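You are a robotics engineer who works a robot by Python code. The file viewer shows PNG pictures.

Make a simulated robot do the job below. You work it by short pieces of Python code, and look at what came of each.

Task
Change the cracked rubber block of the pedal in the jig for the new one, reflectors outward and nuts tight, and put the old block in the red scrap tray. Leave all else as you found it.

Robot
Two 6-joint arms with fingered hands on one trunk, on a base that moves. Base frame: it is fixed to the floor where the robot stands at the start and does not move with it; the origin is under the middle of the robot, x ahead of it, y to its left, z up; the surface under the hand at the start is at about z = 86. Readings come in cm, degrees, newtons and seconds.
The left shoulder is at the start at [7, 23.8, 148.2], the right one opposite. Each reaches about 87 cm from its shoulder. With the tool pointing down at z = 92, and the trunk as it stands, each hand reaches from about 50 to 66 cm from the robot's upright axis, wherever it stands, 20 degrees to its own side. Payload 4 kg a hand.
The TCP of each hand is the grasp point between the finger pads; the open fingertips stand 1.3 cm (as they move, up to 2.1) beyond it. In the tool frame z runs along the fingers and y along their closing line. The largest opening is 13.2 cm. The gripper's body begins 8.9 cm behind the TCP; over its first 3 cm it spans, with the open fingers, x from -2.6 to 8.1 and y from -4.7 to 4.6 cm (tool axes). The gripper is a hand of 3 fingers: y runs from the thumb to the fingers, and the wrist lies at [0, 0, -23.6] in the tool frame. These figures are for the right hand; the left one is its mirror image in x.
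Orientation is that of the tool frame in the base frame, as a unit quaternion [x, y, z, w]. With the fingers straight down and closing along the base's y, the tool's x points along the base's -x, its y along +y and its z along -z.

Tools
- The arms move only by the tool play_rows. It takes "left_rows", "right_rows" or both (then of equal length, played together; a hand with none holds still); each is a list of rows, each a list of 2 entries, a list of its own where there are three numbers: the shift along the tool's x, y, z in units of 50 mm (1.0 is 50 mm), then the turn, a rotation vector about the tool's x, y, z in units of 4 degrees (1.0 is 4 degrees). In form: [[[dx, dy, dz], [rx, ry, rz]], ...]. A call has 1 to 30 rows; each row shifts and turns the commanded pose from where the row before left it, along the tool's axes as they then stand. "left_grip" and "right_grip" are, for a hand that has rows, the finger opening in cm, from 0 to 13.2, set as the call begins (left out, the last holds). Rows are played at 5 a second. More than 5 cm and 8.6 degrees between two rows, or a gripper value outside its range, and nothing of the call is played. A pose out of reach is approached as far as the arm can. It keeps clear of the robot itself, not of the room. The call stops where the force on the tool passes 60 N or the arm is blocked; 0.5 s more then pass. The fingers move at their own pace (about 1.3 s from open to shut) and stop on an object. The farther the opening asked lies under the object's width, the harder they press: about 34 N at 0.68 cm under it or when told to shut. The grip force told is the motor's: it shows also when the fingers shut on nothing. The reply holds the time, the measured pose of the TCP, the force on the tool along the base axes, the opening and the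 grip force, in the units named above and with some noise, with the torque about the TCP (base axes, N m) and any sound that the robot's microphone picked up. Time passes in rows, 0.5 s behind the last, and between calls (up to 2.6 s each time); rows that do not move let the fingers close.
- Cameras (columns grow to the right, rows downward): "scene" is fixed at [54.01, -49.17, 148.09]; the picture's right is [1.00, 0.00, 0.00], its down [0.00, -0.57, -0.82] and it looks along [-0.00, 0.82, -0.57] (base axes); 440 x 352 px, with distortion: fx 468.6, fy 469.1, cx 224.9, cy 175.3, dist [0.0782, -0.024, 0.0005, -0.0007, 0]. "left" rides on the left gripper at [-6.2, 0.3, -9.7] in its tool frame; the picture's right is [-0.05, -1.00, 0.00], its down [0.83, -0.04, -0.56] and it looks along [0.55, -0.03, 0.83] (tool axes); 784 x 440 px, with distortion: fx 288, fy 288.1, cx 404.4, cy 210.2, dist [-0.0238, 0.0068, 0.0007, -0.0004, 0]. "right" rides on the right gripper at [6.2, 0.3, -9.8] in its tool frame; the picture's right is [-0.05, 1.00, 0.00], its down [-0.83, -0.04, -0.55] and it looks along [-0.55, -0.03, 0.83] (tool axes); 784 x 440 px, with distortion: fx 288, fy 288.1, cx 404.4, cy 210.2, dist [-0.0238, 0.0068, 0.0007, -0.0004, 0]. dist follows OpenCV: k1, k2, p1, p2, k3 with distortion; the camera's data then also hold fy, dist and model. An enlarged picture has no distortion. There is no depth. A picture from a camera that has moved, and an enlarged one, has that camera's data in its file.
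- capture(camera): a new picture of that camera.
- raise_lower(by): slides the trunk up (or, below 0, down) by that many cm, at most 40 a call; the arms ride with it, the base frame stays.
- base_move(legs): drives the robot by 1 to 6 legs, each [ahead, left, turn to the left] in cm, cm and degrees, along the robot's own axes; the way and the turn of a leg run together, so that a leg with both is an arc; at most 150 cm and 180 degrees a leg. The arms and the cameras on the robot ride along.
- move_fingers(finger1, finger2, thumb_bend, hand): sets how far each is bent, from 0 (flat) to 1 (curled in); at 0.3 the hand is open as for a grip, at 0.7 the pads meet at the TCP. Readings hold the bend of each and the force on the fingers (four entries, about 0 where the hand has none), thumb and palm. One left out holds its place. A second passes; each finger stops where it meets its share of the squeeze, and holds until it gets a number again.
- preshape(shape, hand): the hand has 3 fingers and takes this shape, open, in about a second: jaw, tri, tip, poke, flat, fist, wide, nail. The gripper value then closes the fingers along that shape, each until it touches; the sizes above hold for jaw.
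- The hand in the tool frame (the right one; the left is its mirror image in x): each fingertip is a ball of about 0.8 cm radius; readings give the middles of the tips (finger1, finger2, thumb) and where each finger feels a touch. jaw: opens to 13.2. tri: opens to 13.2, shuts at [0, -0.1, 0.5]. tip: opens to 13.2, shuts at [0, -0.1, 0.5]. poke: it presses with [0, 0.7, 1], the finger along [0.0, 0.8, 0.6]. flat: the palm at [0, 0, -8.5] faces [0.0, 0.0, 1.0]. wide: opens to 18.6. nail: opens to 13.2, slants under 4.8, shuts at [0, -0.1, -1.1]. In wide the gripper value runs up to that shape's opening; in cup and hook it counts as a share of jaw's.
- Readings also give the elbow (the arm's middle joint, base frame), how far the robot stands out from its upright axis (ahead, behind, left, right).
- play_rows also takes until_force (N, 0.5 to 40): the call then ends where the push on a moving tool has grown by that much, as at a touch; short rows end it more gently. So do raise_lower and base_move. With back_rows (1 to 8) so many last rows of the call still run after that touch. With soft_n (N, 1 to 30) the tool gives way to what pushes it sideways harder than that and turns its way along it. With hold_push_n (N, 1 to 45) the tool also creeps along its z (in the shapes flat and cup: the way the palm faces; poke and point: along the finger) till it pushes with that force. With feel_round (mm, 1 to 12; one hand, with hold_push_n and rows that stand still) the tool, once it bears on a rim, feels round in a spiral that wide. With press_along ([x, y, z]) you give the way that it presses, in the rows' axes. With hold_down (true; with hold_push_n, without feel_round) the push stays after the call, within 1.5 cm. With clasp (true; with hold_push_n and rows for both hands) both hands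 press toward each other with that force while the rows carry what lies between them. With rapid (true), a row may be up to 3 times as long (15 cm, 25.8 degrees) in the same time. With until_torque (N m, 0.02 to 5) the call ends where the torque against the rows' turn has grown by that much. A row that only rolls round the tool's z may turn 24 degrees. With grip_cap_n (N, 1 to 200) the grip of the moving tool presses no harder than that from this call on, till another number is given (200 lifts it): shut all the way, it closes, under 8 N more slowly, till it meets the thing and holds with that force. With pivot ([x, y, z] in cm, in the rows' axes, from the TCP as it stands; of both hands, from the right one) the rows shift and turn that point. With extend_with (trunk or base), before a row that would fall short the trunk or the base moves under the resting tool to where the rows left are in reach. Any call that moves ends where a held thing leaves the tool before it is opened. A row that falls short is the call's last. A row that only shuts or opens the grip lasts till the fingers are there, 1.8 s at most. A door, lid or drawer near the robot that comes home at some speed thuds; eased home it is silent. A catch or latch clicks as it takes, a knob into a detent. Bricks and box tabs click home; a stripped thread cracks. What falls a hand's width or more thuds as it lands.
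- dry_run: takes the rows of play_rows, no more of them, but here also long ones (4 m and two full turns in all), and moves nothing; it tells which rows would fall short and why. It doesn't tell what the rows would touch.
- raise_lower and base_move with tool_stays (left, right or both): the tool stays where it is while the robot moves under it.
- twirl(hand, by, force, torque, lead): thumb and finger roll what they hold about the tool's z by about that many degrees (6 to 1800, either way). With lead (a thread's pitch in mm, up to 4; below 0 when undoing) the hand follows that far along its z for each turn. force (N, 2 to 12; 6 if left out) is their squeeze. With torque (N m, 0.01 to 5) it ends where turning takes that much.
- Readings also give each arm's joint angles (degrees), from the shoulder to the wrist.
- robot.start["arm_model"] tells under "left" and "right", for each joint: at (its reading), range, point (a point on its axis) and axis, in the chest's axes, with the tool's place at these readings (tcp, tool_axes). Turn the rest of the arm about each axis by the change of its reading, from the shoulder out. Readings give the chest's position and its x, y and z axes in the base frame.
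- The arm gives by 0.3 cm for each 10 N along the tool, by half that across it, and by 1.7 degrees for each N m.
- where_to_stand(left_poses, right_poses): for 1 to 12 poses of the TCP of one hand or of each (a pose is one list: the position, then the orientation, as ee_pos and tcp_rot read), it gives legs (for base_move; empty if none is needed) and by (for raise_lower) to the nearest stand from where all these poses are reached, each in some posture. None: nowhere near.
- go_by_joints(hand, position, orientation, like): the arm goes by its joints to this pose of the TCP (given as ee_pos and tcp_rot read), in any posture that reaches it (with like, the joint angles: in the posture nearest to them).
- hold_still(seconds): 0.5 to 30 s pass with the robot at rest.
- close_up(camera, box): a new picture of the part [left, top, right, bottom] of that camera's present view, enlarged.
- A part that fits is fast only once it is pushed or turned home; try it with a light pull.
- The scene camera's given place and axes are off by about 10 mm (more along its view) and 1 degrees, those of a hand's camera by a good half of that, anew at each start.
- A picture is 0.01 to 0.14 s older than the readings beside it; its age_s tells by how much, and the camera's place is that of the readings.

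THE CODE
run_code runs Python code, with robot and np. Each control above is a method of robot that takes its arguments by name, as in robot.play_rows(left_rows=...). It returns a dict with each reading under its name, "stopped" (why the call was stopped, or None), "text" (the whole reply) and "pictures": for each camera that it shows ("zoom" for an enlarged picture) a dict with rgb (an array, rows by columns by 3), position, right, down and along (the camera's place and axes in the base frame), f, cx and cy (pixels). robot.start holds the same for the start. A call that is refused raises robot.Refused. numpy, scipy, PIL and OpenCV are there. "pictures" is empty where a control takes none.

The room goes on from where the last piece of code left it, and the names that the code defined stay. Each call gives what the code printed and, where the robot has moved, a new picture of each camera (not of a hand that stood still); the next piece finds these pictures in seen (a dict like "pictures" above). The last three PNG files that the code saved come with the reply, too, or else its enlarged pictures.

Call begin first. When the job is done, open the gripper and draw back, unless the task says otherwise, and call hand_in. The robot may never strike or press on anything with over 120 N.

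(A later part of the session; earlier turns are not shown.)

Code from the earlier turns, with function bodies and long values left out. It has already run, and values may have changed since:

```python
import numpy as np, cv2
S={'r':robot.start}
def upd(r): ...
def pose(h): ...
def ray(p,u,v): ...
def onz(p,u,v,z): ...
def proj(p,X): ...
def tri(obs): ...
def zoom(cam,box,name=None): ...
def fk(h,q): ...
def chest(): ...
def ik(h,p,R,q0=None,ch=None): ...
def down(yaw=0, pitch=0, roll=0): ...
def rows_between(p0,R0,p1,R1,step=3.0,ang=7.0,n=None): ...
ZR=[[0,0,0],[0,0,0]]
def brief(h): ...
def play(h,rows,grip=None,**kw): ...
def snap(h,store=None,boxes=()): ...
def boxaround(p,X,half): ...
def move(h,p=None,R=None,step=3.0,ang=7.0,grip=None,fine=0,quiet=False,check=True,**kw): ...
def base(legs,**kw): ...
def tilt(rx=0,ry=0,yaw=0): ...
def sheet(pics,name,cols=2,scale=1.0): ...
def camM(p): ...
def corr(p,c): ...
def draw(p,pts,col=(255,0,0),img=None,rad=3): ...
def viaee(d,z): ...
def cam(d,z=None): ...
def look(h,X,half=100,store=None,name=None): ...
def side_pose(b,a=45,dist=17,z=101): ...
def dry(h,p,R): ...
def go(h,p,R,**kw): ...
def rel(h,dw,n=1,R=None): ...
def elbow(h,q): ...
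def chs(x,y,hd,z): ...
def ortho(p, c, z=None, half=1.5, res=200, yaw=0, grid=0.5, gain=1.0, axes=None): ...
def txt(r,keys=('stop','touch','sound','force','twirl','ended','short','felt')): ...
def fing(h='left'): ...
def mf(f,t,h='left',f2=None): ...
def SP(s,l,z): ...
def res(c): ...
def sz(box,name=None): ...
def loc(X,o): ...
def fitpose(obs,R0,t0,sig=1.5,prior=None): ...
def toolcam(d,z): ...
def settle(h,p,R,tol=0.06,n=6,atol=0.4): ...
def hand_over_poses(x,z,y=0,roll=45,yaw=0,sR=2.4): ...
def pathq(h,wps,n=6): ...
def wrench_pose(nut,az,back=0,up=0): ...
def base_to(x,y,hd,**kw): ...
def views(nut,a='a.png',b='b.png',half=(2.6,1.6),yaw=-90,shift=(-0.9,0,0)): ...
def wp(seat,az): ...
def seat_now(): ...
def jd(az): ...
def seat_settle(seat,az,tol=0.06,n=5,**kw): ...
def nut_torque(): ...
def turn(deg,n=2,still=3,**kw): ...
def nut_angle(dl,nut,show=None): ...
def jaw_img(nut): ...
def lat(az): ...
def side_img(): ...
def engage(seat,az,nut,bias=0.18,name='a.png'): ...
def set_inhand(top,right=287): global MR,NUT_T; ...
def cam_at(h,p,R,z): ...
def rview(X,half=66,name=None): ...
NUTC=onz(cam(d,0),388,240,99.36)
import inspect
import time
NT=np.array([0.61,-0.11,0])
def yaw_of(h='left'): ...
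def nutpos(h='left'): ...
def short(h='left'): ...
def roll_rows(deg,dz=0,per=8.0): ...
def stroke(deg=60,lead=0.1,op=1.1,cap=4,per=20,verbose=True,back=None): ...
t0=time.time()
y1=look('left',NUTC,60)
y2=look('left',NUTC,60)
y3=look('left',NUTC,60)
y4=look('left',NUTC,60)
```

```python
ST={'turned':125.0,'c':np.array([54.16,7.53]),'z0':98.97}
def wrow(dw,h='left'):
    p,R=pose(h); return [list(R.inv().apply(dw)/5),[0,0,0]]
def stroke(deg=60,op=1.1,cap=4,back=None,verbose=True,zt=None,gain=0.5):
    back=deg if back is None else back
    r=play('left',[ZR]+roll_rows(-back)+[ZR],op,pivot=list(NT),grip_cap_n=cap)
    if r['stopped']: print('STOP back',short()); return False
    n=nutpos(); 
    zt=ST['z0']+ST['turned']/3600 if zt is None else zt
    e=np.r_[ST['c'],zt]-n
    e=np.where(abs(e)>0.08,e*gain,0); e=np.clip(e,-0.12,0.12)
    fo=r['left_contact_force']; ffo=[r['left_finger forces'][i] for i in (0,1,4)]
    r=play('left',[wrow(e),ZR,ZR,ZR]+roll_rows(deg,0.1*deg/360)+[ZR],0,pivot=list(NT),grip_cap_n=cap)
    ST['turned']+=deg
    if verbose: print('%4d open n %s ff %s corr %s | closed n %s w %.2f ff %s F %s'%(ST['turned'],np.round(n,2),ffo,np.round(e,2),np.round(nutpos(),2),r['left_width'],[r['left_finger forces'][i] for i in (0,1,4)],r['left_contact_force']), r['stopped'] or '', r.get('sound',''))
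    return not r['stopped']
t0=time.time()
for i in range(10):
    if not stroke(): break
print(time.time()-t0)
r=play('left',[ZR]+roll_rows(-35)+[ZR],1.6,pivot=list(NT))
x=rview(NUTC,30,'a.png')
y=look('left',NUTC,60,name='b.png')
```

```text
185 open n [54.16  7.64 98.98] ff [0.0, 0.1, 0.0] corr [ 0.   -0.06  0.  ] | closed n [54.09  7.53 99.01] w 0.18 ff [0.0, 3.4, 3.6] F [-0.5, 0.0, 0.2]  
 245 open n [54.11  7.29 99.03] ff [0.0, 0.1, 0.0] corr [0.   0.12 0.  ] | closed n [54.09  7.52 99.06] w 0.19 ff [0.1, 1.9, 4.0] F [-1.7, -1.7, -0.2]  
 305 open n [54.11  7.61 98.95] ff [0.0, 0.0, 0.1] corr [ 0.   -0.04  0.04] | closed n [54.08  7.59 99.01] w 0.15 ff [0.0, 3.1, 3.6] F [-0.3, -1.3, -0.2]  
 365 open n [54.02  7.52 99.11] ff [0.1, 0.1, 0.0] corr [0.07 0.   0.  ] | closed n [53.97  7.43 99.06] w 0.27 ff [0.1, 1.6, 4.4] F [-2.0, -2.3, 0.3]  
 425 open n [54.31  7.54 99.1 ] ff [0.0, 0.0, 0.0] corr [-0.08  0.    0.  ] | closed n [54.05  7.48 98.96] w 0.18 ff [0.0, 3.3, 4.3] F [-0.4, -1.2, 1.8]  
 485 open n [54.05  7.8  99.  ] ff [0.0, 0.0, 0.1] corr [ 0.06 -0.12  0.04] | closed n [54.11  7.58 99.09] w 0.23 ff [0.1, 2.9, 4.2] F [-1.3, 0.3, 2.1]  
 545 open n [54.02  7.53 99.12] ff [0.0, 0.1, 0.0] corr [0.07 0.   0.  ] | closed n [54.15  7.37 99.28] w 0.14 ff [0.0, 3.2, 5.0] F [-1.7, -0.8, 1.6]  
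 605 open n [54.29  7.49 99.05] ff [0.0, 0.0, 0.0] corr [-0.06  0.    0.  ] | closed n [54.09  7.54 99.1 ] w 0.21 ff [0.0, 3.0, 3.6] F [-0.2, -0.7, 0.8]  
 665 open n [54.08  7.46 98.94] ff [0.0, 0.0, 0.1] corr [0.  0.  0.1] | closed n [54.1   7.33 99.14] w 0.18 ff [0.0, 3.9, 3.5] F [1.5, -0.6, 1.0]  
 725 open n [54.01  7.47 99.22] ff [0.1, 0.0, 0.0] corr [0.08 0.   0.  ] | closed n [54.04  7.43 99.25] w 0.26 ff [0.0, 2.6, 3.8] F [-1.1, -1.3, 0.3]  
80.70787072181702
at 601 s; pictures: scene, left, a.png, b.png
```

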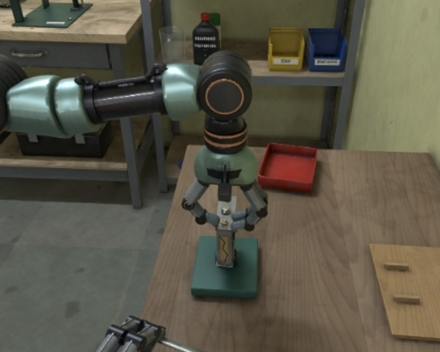

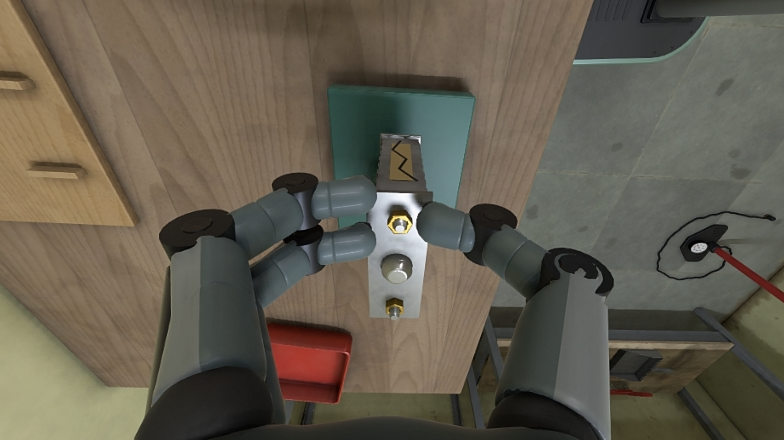

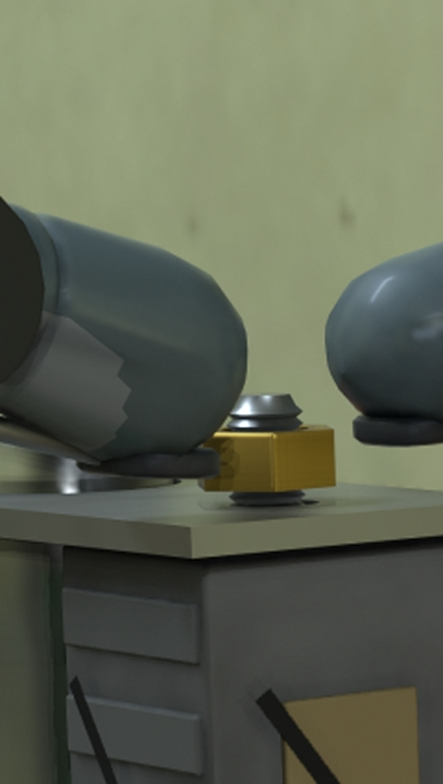

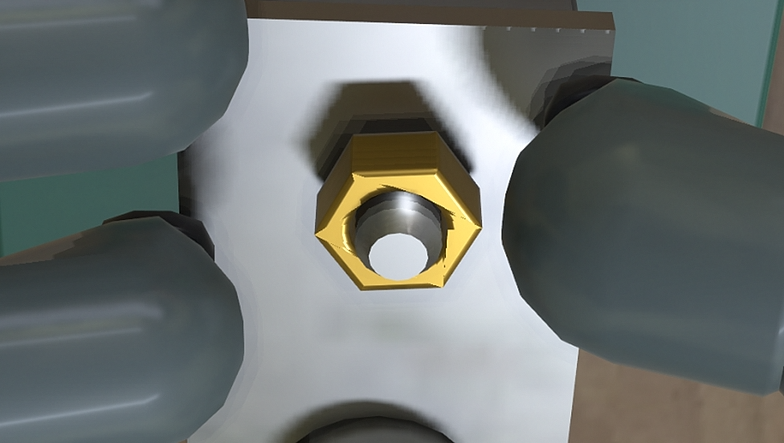

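```python
ST['c']=np.array([54.12,7.53])
t0=time.time()
first=True
for i in range(18):
    if not stroke(back=25 if first else None,gain=0.25): break
    first=False
print(time.time()-t0)
r=play('left',[ZR]+roll_rows(-35)+[ZR],1.6,pivot=list(NT))
print(short())
x=rview(NUTC,30,'a.png')
y=look('left',NUTC,60,name='b.png')
```

```text
785 open n [54.11  7.46 99.31] ff [0.0, 0.1, 0.1] corr [ 0.    0.   -0.04] | closed n [54.04  7.52 99.16] w 0.21 ff [0.1, 2.2, 4.9] F [-2.5, -1.2, -0.4]  
 845 open n [54.34  7.36 99.03] ff [0.0, 0.0, 0.0] corr [-0.05  0.04  0.04] | closed n [53.98  7.5  99.19] w 0.21 ff [0.0, 2.7, 2.5] F [0.2, -0.5, -1.1]  
 905 open n [54.1   7.41 99.22] ff [0.0, 0.0, 0.1] corr [0.   0.03 0.  ] | closed n [54.14  7.66 99.16] w 0.31 ff [0.1, 3.0, 3.7] F [-0.2, -1.2, 0.7]  
 965 open n [54.08  7.65 99.1 ] ff [0.0, 0.0, 0.0] corr [ 0.   -0.03  0.03] | closed n [54.11  7.46 99.14] w 0.17 ff [0.0, 2.2, 2.9] F [-0.7, 0.1, 0.4]  
1025 open n [54.31  7.42 99.12] ff [0.0, 0.0, 0.0] corr [-0.05  0.03  0.03] | closed n [54.01  7.31 99.34] w 0.17 ff [0.0, 3.5, 3.0] F [0.7, -0.9, 0.5]  
1085 open n [54.23  7.47 99.25] ff [0.1, 0.0, 0.0] corr [-0.03  0.    0.  ] | closed n [54.12  7.5  99.1 ] w 0.29 ff [0.0, 3.3, 3.4] F [0.0, -0.4, 0.4]  
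1145 open n [54.19  7.34 99.32] ff [0.1, 0.1, 0.0] corr [0.   0.05 0.  ] | closed n [54.13  7.39 99.28] w 0.17 ff [0.0, 2.4, 3.3] F [0.4, -1.7, 0.6]  
1205 open n [54.16  7.61 99.32] ff [0.0, 0.0, 0.0] corr [ 0.   -0.02  0.  ] | closed n [54.04  7.52 99.22] w 0.20 ff [0.0, 4.7, 3.9] F [0.4, 1.6, 2.1]  
1265 open n [54.11  7.5  99.33] ff [0.1, 0.0, 0.1] corr [0. 0. 0.] | closed n [54.2   7.45 99.42] w 0.25 ff [0.0, 2.7, 3.3] F [-0.6, 1.0, -0.3]  
1325 open n [54.08  7.47 99.13] ff [0.1, 0.0, 0.0] corr [0.   0.   0.05] | closed n [54.12  7.55 99.39] w 0.19 ff [0.0, 3.7, 2.5] F [1.7, -0.9, 0.7]  
1385 open n [54.18  7.68 99.46] ff [0.0, 0.1, 0.1] corr [ 0.   -0.04 -0.03] | closed n [54.09  7.46 99.43] w 0.12 ff [0.0, 3.8, 4.5] F [-1.7, 2.3, 1.4]  
1445 open n [54.07  7.34 99.2 ] ff [0.0, 0.0, 0.0] corr [0.   0.05 0.04] | closed n [54.13  7.43 99.23] w 0.24 ff [0.1, 2.3, 3.5] F [-0.3, -1.5, 0.0]  
1505 open n [54.08  7.51 99.34] ff [0.0, 0.0, 0.1] corr [0. 0. 0.] | closed n [54.11  7.56 99.36] w 0.20 ff [0.0, 3.2, 3.5] F [-0.5, -0.4, -0.2]  
1565 open n [54.02  7.55 99.33] ff [0.1, 0.1, 0.0] corr [0.03 0.   0.  ] | closed n [54.22  7.5  99.33] w 0.13 ff [0.0, 3.6, 3.4] F [-0.4, 0.2, 0.7]  
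1625 open n [54.11  7.54 99.32] ff [0.0, 0.1, 0.0] corr [0.   0.   0.02] | closed n [54.14  7.53 99.38] w 0.11 ff [0.0, 3.8, 3.8] F [0.4, 1.0, 0.2]  
1685 open n [54.08  7.66 99.29] ff [0.0, 0.0, 0.0] corr [ 0.   -0.03  0.03] | closed n [54.06  7.39 99.46] w 0.15 ff [0.0, 2.8, 3.0] F [-0.3, -0.9, -0.2]  
1745 open n [54.05  7.41 99.42] ff [0.1, 0.0, 0.0] corr [0.   0.03 0.  ] | closed n [54.19  7.51 99.45] w 0.21 ff [0.1, 2.7, 3.0] F [-0.8, -1.1, -0.5]  
1805 open n [54.27  7.52 99.27] ff [0.0, 0.0, 0.0] corr [-0.04  0.    0.05] | closed n [54.06  7.52 99.46] w 0.20 ff [0.1, 3.0, 3.4] F [-0.5, -0.5, -1.0]  
175.24649715423584
nut [54.02  7.63 99.35] yaw -95.0 F [0.33, 0.08, 0.01] T [0.0, 0.02, -0.01] w 1.58 ff [0.1, 0.0, 0.1] touch [None, [0.74, 0.51, -0.39], [0.48, -0.49, -0.33]] stop None
at 716 s; pictures: scene, a.png, b.png
```

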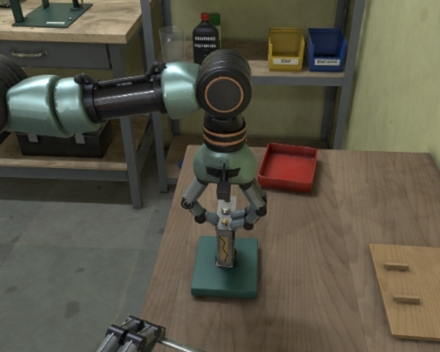

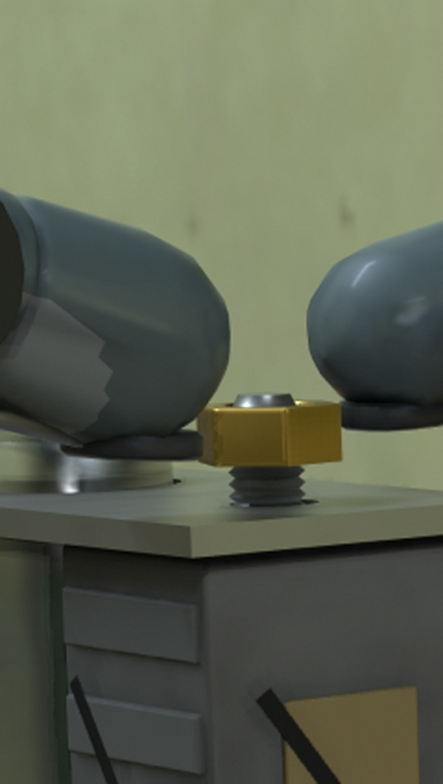

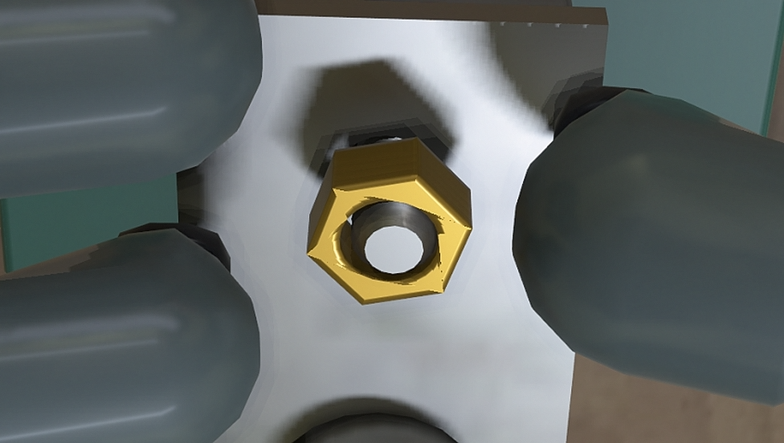

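```python
def stroke(deg=60,op=1.1,cap=4,back=None,zt=None,gain=0.25,pull=0.0,rate=0.075,verbose=True):
    back=deg if back is None else back
    dn=ST.pop('up',0)
    pre=[ZR]+([[[0,0,dn/5],[0,0,0]]] if dn else [])
    r=play('left',pre+roll_rows(-back)+[ZR],op,pivot=list(NT),grip_cap_n=cap)
    if r['stopped']: print('STOP back',short()); return False
    n=nutpos()
    zt=ST['z0']+ST['turned']/360*rate if zt is None else zt
    e=np.r_[ST['c'],zt]-n
    e=np.where(abs(e)>0.08,e*gain,0); e=np.clip(e,-0.12,0.12)
    ffo=[r['left_finger forces'][i] for i in (0,1,4)]
    rows=[wrow(e),ZR,ZR,ZR]+roll_rows(deg,rate*deg/360)+[ZR]
    if pull:
        rows+=[[[0,0,-pull/15],[0,0,0]]]*3+[ZR]*4; ST['up']=pull
    r=play('left',rows,0,pivot=list(NT),grip_cap_n=cap)
    ST['turned']+=deg
    F=r.get('left_mean force',r['left_contact_force'])
    if verbose: print('%4d open n %s ff %s | closed n %s w %.2f ff %s F %s'%(ST['turned'],np.round(n,2),ffo,np.round(nutpos(),2),r['left_width'],[r['left_finger forces'][i] for i in (0,1,4)],F), r['stopped'] or '', r.get('sound',''))
    if pull and F[2]>-1.2: print('free?'); return False
    return not r['stopped']
ST['z0']=99.30-1805/360*0.075
first=True
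for i in range(9):
    if not stroke(back=25 if first else None,pull=0.2): break
    first=False
x=rview(NUTC,30,'a.png')
y=look('left',NUTC,60,name='b.png')
```

```text
1865 open n [54.04  7.58 99.47] ff [0.1, 0.1, 0.1] | closed n [54.05  7.49 99.58] w 0.10 ff [0.0, 3.2, 3.4] F [0.17, -0.5, -0.02]  
free?
at 723 s; pictures: scene, left, a.png, b.png
```

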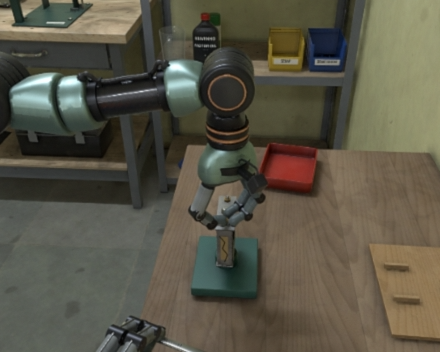

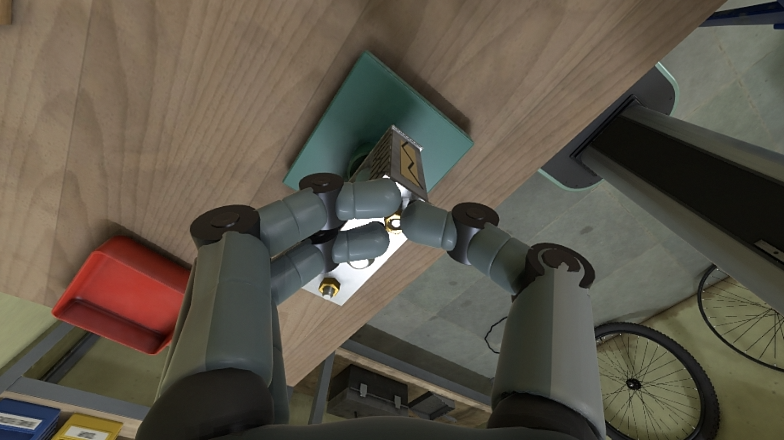

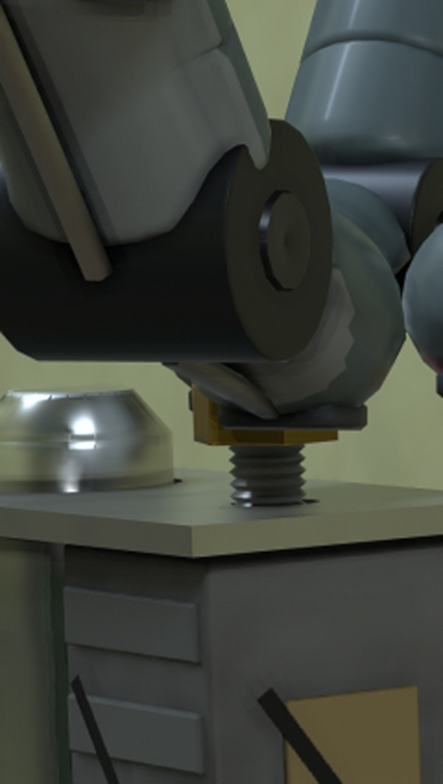

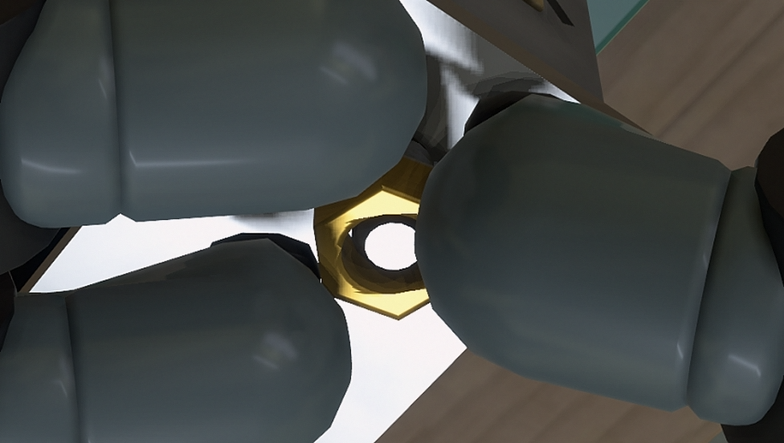

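```python
ST.pop('up',0)
r=play('left',[[[0,0,-0.1/5],[0,0,0]]]*12+[ZR]*3,None)
print(short())
x=rview(NUTC+[0,0,0.8],30,'a.png')
y=look('left',nutpos(),60,name='b.png')
z=sz([196,185,256,233],'c.png')
```

```text
nut [ 54.08   7.53 100.96] yaw -59.8 F [-0.05, -0.19, -0.43] T [-0.01, -0.01, -0.03] w 0.10 ff [0.1, 3.4, 3.4] touch [None, [0.66, 0.47, -0.26], [0.48, -0.46, -0.25]] stop None
at 727 s; pictures: scene, left, a.png, b.png, c.png
```

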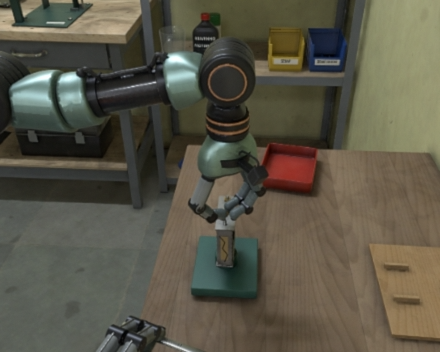

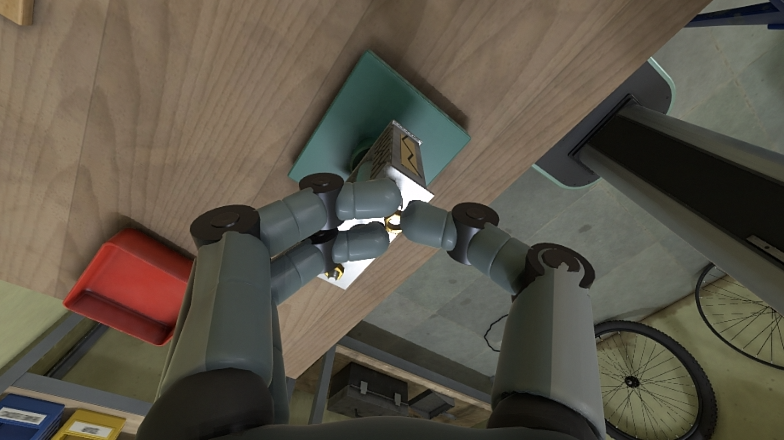

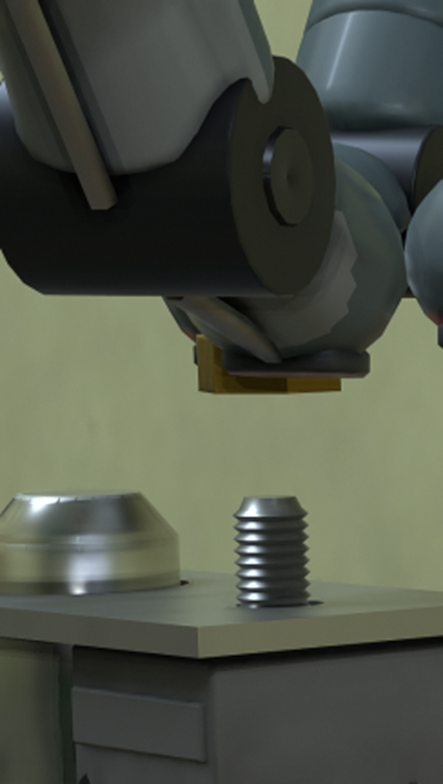

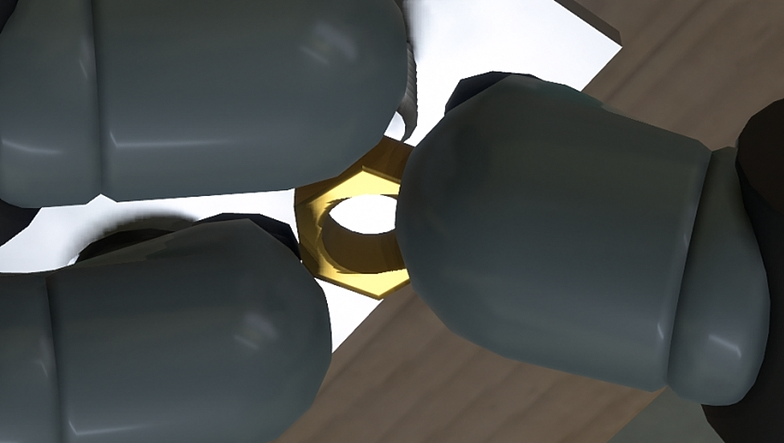

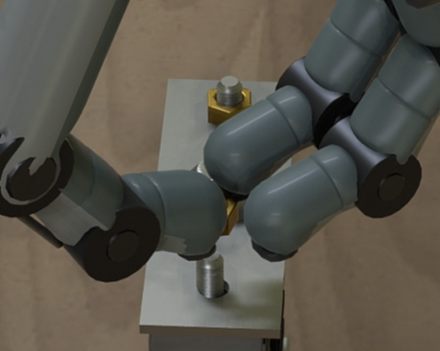

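```python
print(inspect.getdoc(ik))
p,R=pose('left')
for X in [(54,23,86.2),(50,23,86.2),(60,22,86.2),(66,10,86.2),(66,18,86.2),(46,22,86.2)]:
    print(X, ik('left',np.array(X),R))
    print('   ', str(dry('left',np.array(X),R))[:300])
c=robot.capture(camera='scene')['pictures']['scene']
z=sz([150,130,350,310],'c.png')
```

```text
None
(54, 23, 86.2) (array([ 36.82402859,   9.12985316,   0.        ,  31.74190294,
         7.89952377, -69.62815063,  21.52509645]), 1.481418937963551e-12)
    True
(50, 23, 86.2) (array([ 24.0790044 ,  10.31431136,   0.        ,  52.34811793,
         9.76035826, -77.48729291,  23.39337492]), 6.120554521838597e-14)
    True
(60, 22, 86.2) (array([ 49.86013775,   7.2642008 ,   0.        ,  10.74948966,
         5.40215773, -58.38757917,  21.66466151]), 3.0372672017196076)
left hand would fall short: row 4, 5 (row 4: the arm is stretched; short by 0.7 cm and 0.0 degrees; the last pose is in reach with the trunk moved by -20.0 cm; with extend_with the robot looks for a place from which the rows are in reach)
    False
(66, 10, 86.2) (array([ 51.87955836,  -2.73939773,   0.        ,  10.75065092,
        -1.67391236, -56.36126081,  32.7814932 ]), 6.844366002327314)
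left hand would fall short: row 3, 4 (row 3: the arm is stretched; short by 3.8 cm and 0.0 degrees; the last pose is in reach with the trunk moved by -20.0 cm; with extend_with the robot looks for a place from which the rows are in reach)
    False
(66, 18, 86.2) (array([ 51.87589366,   3.56243737,   0.        ,  10.75016979,
         2.56478335, -56.32878891,  25.87978725]), 6.924863116659265)
left hand would fall short: row 3, 4, 5 (row 3: the arm is stretched; short by 0.8 cm and 0.0 degrees; the last pose is in reach with the trunk moved by -20.0 cm; with extend_with the robot looks for a place from which the rows are in reach)
    False
(46, 22, 86.2) (array([ 14.58266388,  10.45833527,   0.        ,  66.10380927,
        10.36356796, -81.58980551,  25.57610611]), 4.750691881306797e-14)
    True
at 727 s; pictures: scene, c.png
```

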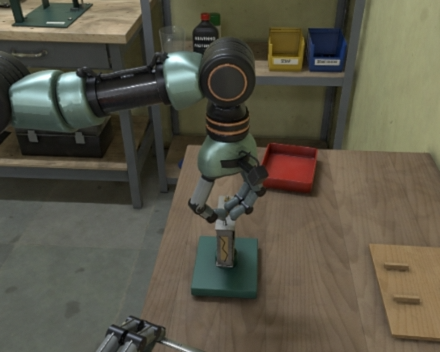

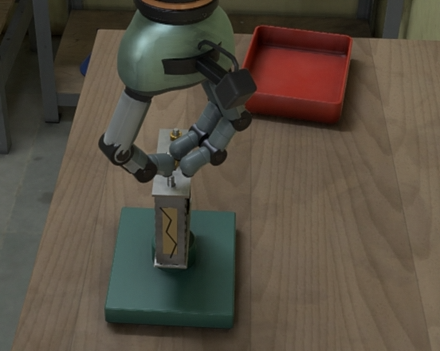

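```python
for uv in [(122,208),(236,211),(233,313),(106,307)]:
    print('jig',np.round(onz(z,*uv,88.0),1))
for uv in [(99,30),(14,350)]:
    print('edge',np.round(onz(z,*uv,86.0),1))
for uv in [(259,26),(352,36),(341,107),(243,97)]:
    print('tray',np.round(onz(z,*uv,89.0),1))
p,R=pose('left')
for tz in (140,137,134):
    ch=chs(-2.09,-10.65,0.2,tz)
    print(tz,[ (np.round(ik('left',np.array(X),R,ch=ch)[0]),round(ik('left',np.array(X),R,ch=ch)[1],2)) for X in [(68,4,86.2),(68,14,86.2),(54.1,7,105)]])
    pr,Rr=pose('right')
    print('   right',np.round(ik('right',pr,Rr,ch=ch)[0]),ik('right',pr,Rr,ch=ch)[1])
```

```text
jig [49.7 16.9 88. ]
jig [60.5 16.4 88. ]
jig [59.4  3.8 88. ]
jig [48.8  4.5 88. ]
edge [45.4 53.3 86. ]
edge [41.2  1.7 86. ]
tray [65.5 49.2 89. ]
tray [76.6 46.8 89. ]
tray [72.9 31.9 89. ]
tray [62.4 33.8 89. ]
140 [(array([ 58.,  -8.,   0.,  11.,  -4., -64.,  38.]), 5.69), (array([ 58.,   1.,   0.,  11.,   0., -64.,  29.]), 5.22), (array([  34.,  -10.,    0.,   82.,   -9., -115.,   31.]), 2.21)]
   right [ -8.   2.   0.  94.  88. -64. -92.] 2.5707229874258396e-12
137 [(array([ 60.,  -8.,   0.,  11.,  -4., -67.,  38.]), 4.64), (array([ 61.,   1.,   0.,  11.,   0., -67.,  29.]), 4.17), (array([  36.,  -10.,    0.,   82.,  -10., -115.,   31.]), 4.21)]
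   right [ -8.   2.   0. 100.  85. -65. -86.] 2.0847458338465188e-10
134 [(array([ 63.,  -8.,   0.,  11.,  -3., -70.,  38.]), 3.7), (array([ 63.,   1.,   0.,  11.,   0., -71.,  29.]), 3.22), (array([  38.,  -11.,    0.,   82.,  -12., -115.,   31.]), 6.15)]
   right [ -8.   2.   0. 105.  83. -65. -80.] 2.860826597478389e-14
at 727 s; pictures: none, as the robot has not moved
```

```python
p,R=pose('left')
go('left',p+[0,0,3.5],R,step=1.0)
R0=down(0)
T1=np.array([58,26,86.2])
go('left',np.array([56,26,104.0]),R0,step=1.5,ang=5)
print(short())
go('left',np.array([57,26,96.0]),R0,step=1.5,ang=5)
r=upd(robot.raise_lower(by=-7,tool_stays='both')); 
print(short()); print(S['r']['chest position'], S['r']['stopped'])
print(brief('right'))
y=look('left',nutpos(),60,name='b.png')
```

```text
left p [ 54.49   6.88 104.47] z [-0.008 -0.002 -1.   ] y [ 0.865  0.502 -0.008] F [0.4, -0.3, -0.6] T [0.0, 0.03, 0.02] w 0.1 g 3.9 q [30.0, -8.9, 0.0, 77.4, -7.9, -107.8, 32.0] stop None
left p [ 56.    26.28 103.74] z [ 0.002  0.002 -1.   ] y [0.002 1.    0.002] F [-0.4, 0.8, 0.3] T [0.02, 0.01, -0.02] w 0.1 g 4.2 q [33.7, 15.8, 0.0, 68.8, 13.3, -102.7, 83.6] stop None
nut [ 55.39  26.17 103.74] yaw -0.1 F [-0.38, 0.37, -0.18] T [0.02, 0.01, -0.02] w 0.10 ff [0.1, 3.4, 3.4] touch [None, [0.71, 0.53, -0.37], [0.45, -0.57, -0.31]] stop None
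left p [57.15 25.8  96.25] z [ 0.002  0.002 -1.   ] y [0.004 1.    0.002] F [0.0, 0.3, 0.4] T [-0.01, -0.01, -0.01] w 0.1 g 4.0 q [36.2, 13.0, 0.0, 51.7, 10.5, -88.2, 81.4] stop None
nut [56.53 25.74 96.29] yaw 0.1 F [-0.38, 0.37, -0.18] T [-0.03, 0.02, 0.01] w 0.10 ff [0.1, 3.4, 3.3] touch [None, [0.7, 0.48, -0.28], [0.51, -0.51, -0.36]] stop None
[-1.68, -10.53, 140.43] None
right p [ 45.16 -14.13 100.73] z [ 0.42   0.903 -0.089] y [0.039 0.08  0.996] F [-1.3, 0.5, -0.1] T [0.04, 0.02, -0.02] w 0.05 g 34.3 q [-8.2, 2.3, 0.0, 93.8, 88.8, -64.3, -92.5] stop None
None
at 736 s; pictures: scene, left, b.png
```

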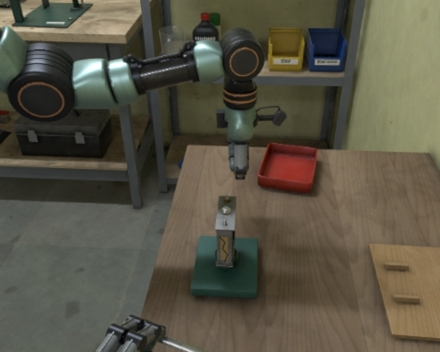

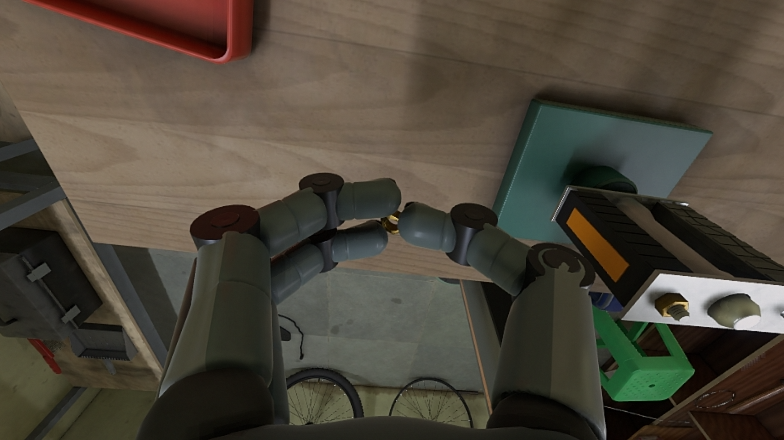

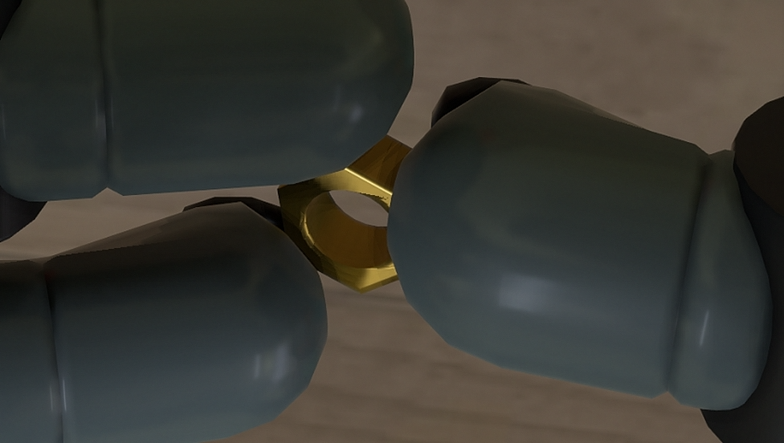

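```python
go('left',np.array([57,26,87.3]),R0,step=1.5,ang=5)
r=play('left',[[[0,0,0.1/5],[0,0,0]]]*20,None,until_force=1.5)
print(short()); print(txt(r))
y=look('left',nutpos(),60,name='b.png')
```

```text
left p [57.09 25.96 87.34] z [ 0.002  0.    -1.   ] y [-0.002  1.    -0.   ] F [0.3, 0.3, -0.4] T [-0.04, -0.01, -0.01] w 0.06 g 3.1 q [37.1, 12.8, 0.0, 46.3, 10.2, -83.8, 81.1] stop None
STOPPED stopped in row 17 (left hand): the force on the tool changed by as much as was asked; the commanded pose now lies on the row's line, as far along as the tool got
nut [56.4  25.9  85.92] yaw -0.3 F [0.05, -0.16, 0.25] T [0.03, 0.02, 0.01] w 0.11 ff [0.1, 3.6, 3.5] touch [None, [0.71, 0.44, -0.3], [0.52, -0.56, -0.27]] stop stopped in row 17 (left hand): the force on the tool changed by as much as was asked; the commanded pose now lies on the row's line, as far along as the tool got
  | left_touch: [-, [0.71, 0.44, -0.3], [0.52, -0.56, -0.27]]
  | right_touch: [[1.06, 0.06, 0.35], [-1.19, 0.07, 0.42], [-0.02, -0.27, 0.29]]
  | left joints allow a turn about the tool's z of: [250.0, -90.0]
  | stopped in row 17 (left hand): the force on the tool changed by as much as was asked; the commanded pose now lies on the row's line, as far along as the tool got
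None
at 742 s; pictures: scene, left, b.png
```

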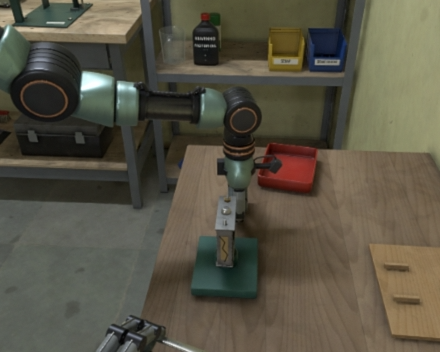

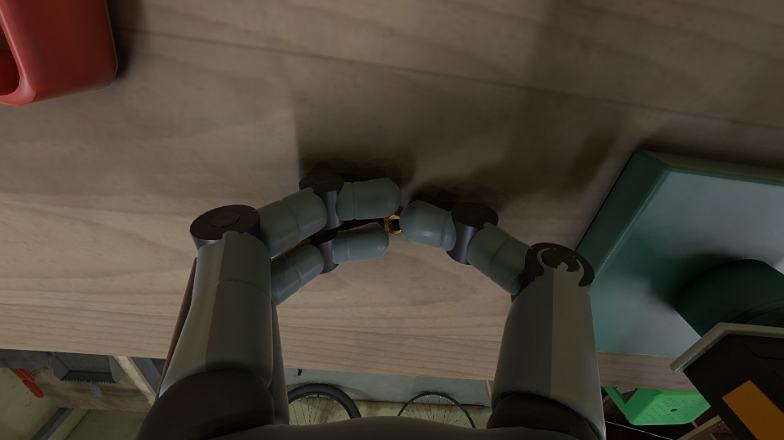

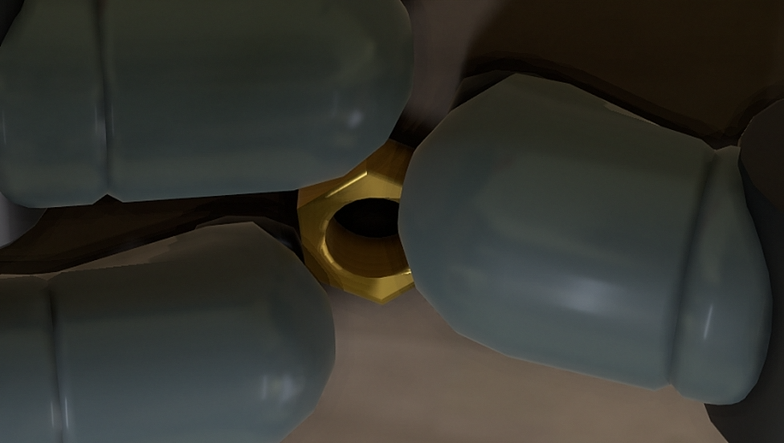

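```python
REC={}
REC['nut1_put']=(pose('left'),S['r']['left_joint angles'],S['r']['chest position'])
r=play('left',[ZR,ZR,ZR],1.6)
y=look('left',nutpos(),60,name='a.png'); REC['nut1_open']=y
print(short()); print(fing('left'))
r=play('left',[[[0,0,-0.5/5],[0,0,0]]]*4+[ZR],None)
y=look('left',REC['nut1_put'][0][0],60,name='b.png'); REC['nut1_up']=y
print(short())
go('left',np.array([56,26,104.0]),R0,step=2.5,ang=5)
r=upd(robot.raise_lower(by=7,tool_stays='both')); print(S['r']['chest position'], S['r']['stopped'])
```

```text
nut [56.43 25.93 85.89] yaw -0.3 F [0.02, -0.23, 0.11] T [0.0, 0.01, -0.02] w 1.59 ff [0.0, 0.0, 0.0] touch [None, [0.71, 0.43, -0.32], [0.56, -0.53, -0.32]] stop None
  w 1.59 g 0.1 tips [[-1.21, 1.62, -1.13], [1.25, 1.55, -1.16], [-0.01, -1.79, -1.25]] ff [0.0, 0.0, 0.0, 0.0, 0.0, 0.1] touch [] []
None
nut [56.54 25.86 87.99] yaw -0.3 F [0.38, 0.19, -0.13] T [-0.05, -0.02, 0.0] w 1.59 ff [0.1, 0.0, 0.0] touch [None, [0.71, 0.43, -0.32], [0.56, -0.53, -0.32]] stop None
left p [ 55.82  26.13 103.87] z [-0.004 -0.    -1.   ] y [-0.006  1.     0.   ] F [0.0, -0.1, -0.9] T [0.0, 0.01, -0.01] w 1.59 g 0.0 q [36.8, 17.2, 0.0, 76.2, 14.8, -113.6, 85.5] stop None
[-1.61, -10.43, 147.34] None
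at 749 s; pictures: scene, left, a.png, b.png
```

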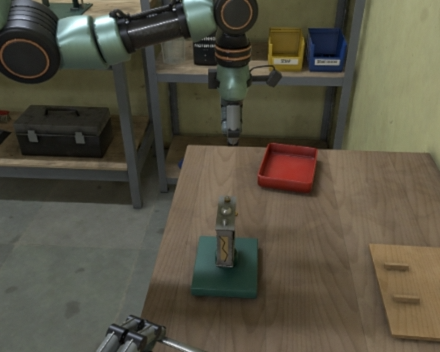

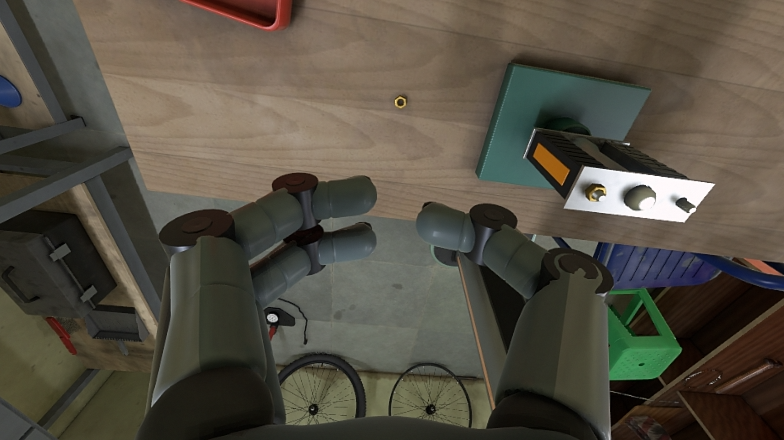

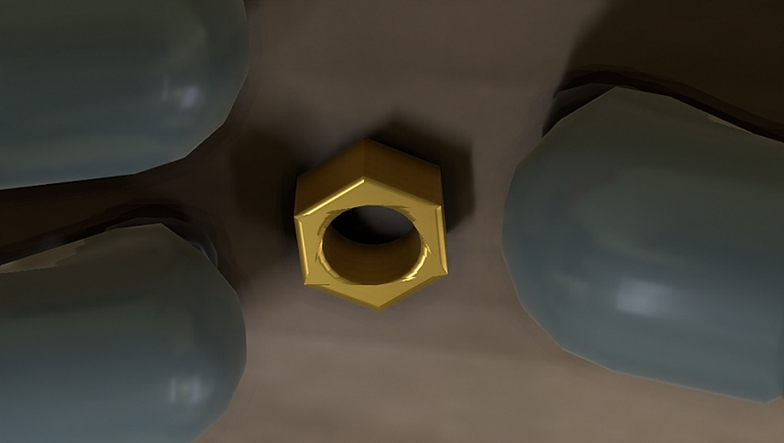

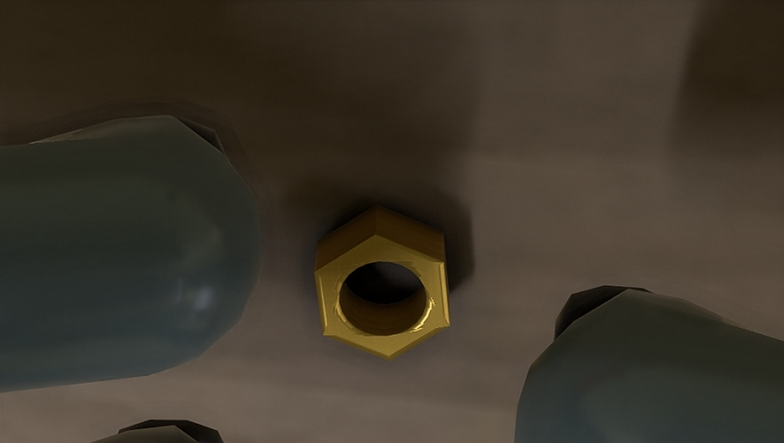

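```python
NT=np.array([-0.61,-0.11,0])
RN=down(-94.7)
G=np.array([54.62,13.67,0])
tp=G+[0,0,101.2]-RN.apply(NT)
go('left',np.array([55,15,104.0]),RN,step=2.5,ang=7,grip=1.8)
go('left',tp,RN,step=1.0)
settle('left',tp,RN)
print(short())
NUTG=np.array([54.62,13.67,99.36])
y=look('left',NUTG,80,name='b.png')
pz=cam(y,0); print(proj(pz,[54.62,13.67,99.72]),proj(pz,[54.62,13.67,99.33]))
x=rview(NUTG+[0,0,0.5],40,'a.png')
```

```text
left p [ 54.84  14.92 104.24] z [ 0.004 -0.004 -1.   ] y [ 0.997 -0.081  0.004] F [-0.4, -0.7, 0.8] T [0.03, 0.01, 0.01] w 1.74 g 0.0 q [30.2, 2.1, 0.0, 77.5, 2.1, -107.3, -5.4] stop None
left p [ 54.98  14.46 101.02] z [ 0.     0.006 -1.   ] y [ 0.997 -0.081 -0.   ] F [-1.1, 0.0, -1.1] T [-0.01, 0.0, 0.01] w 1.74 g 0.1 q [29.2, 1.0, 0.0, 73.5, 0.5, -102.4, -5.3] stop None
left p [ 54.74  14.29 101.19] z [-0.003  0.    -1.   ] y [ 0.997 -0.078 -0.003] F [0.6, 0.4, 1.1] T [0.0, 0.01, -0.02] w 1.74 g 0.0 q [29.1, 1.0, 0.0, 73.8, 0.9, -102.9, -5.0] stop None
nut [ 54.58  13.69 101.19] yaw -94.5 F [0.38, 0.19, -0.13] T [0.0, 0.01, -0.02] w 1.74 ff [0.1, 0.0, 0.1] touch [None, [0.71, 0.43, -0.32], [0.56, -0.53, -0.32]] stop None
[[392.45693991 239.31677249]] [[392.41804408 220.88977531]]
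at 758 s; pictures: scene, left, b.png, a.png
```

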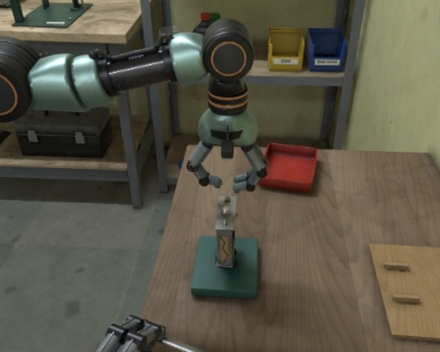

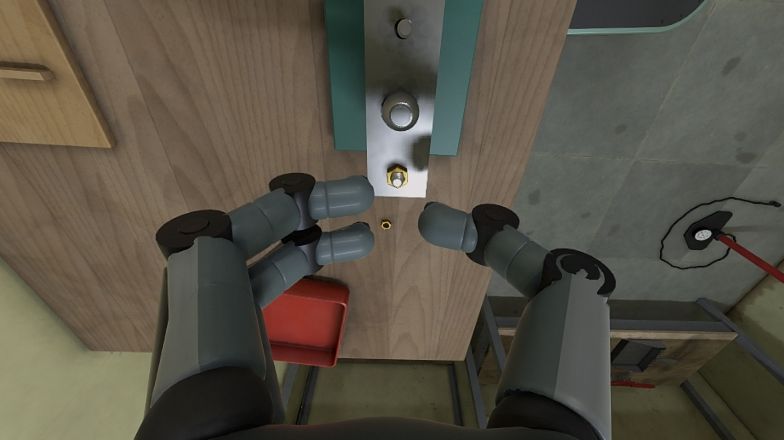

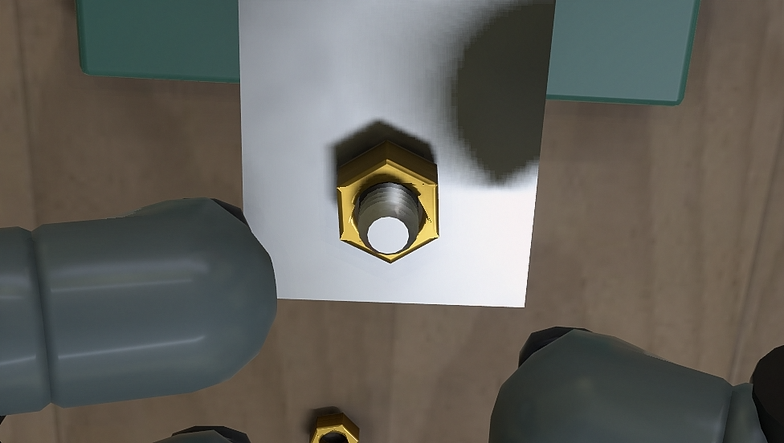

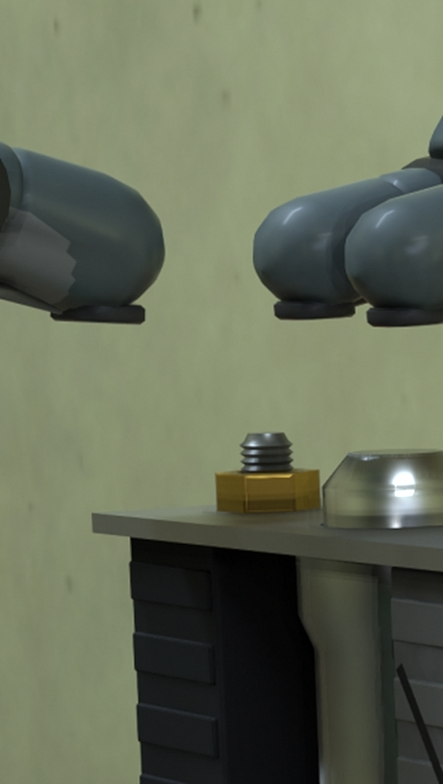

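```python
print(onz(pz,388,235,99.72))
r=play('left',[[[0,0,0.5/5],[0,0,0]]]*3+[[[0,0,0.1/5],[0,0,0]]]*14,None,until_force=1.5)
print(short())
r=play('left',rel('left',[0,0,0.15],1)+[ZR],None)
print(short())
y=look('left',NUTG,80,name='b.png')
r=play('left',[ZR]*4,0,grip_cap_n=4)
print(short()); print(fing('left'))
y=look('left',NUTG,80,name='c.png')
x=rview(NUTG,30,'a.png')
```

```text
[54.66142133 13.62190788 99.72      ]
STOPPED stopped in row 14 (left hand): the force on the tool changed by as much as was asked; the commanded pose now lies on the row's line, as far along as the tool got
nut [54.61 13.69 98.72] yaw -94.5 F [0.47, -0.03, -0.13] T [0.01, -0.01, 0.0] w 1.83 ff [0.8, 0.0, 0.0] touch [[-1.43, 1.16, -0.39], None, None] stop stopped in row 14 (left hand): the force on the tool changed by as much as was asked; the commanded pose now lies on the row's line, as far along as the tool got
nut [54.59 13.61 98.88] yaw -94.5 F [0.47, -0.03, -0.13] T [0.02, 0.01, 0.01] w 1.85 ff [0.1, 0.1, 0.0] touch [[-1.43, 1.16, -0.39], None, None] stop None
nut [54.7 13.7 98.9] yaw -94.3 F [0.31, -0.01, 0.59] T [-0.01, -0.02, 0.03] w 0.16 ff [4.0, 0.0, 3.8] touch [[-0.83, 0.49, -0.31], None, [-0.29, -0.54, -0.29]] stop None
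  w 0.16 g 3.9 tips [[-1.21, 1.03, -0.97], [1.08, 0.44, -1.16], [0.01, -1.13, -1.22]] ff [4.0, 0.0, 0.1, 0.1, 3.8, 0.1] touch ['left_touch: [[-0.83, 0.49, -0.31], -, [-0.29, -0.54, -0.29]]'] []
None
at 766 s; pictures: scene, left, b.png, c.png, a.png
```

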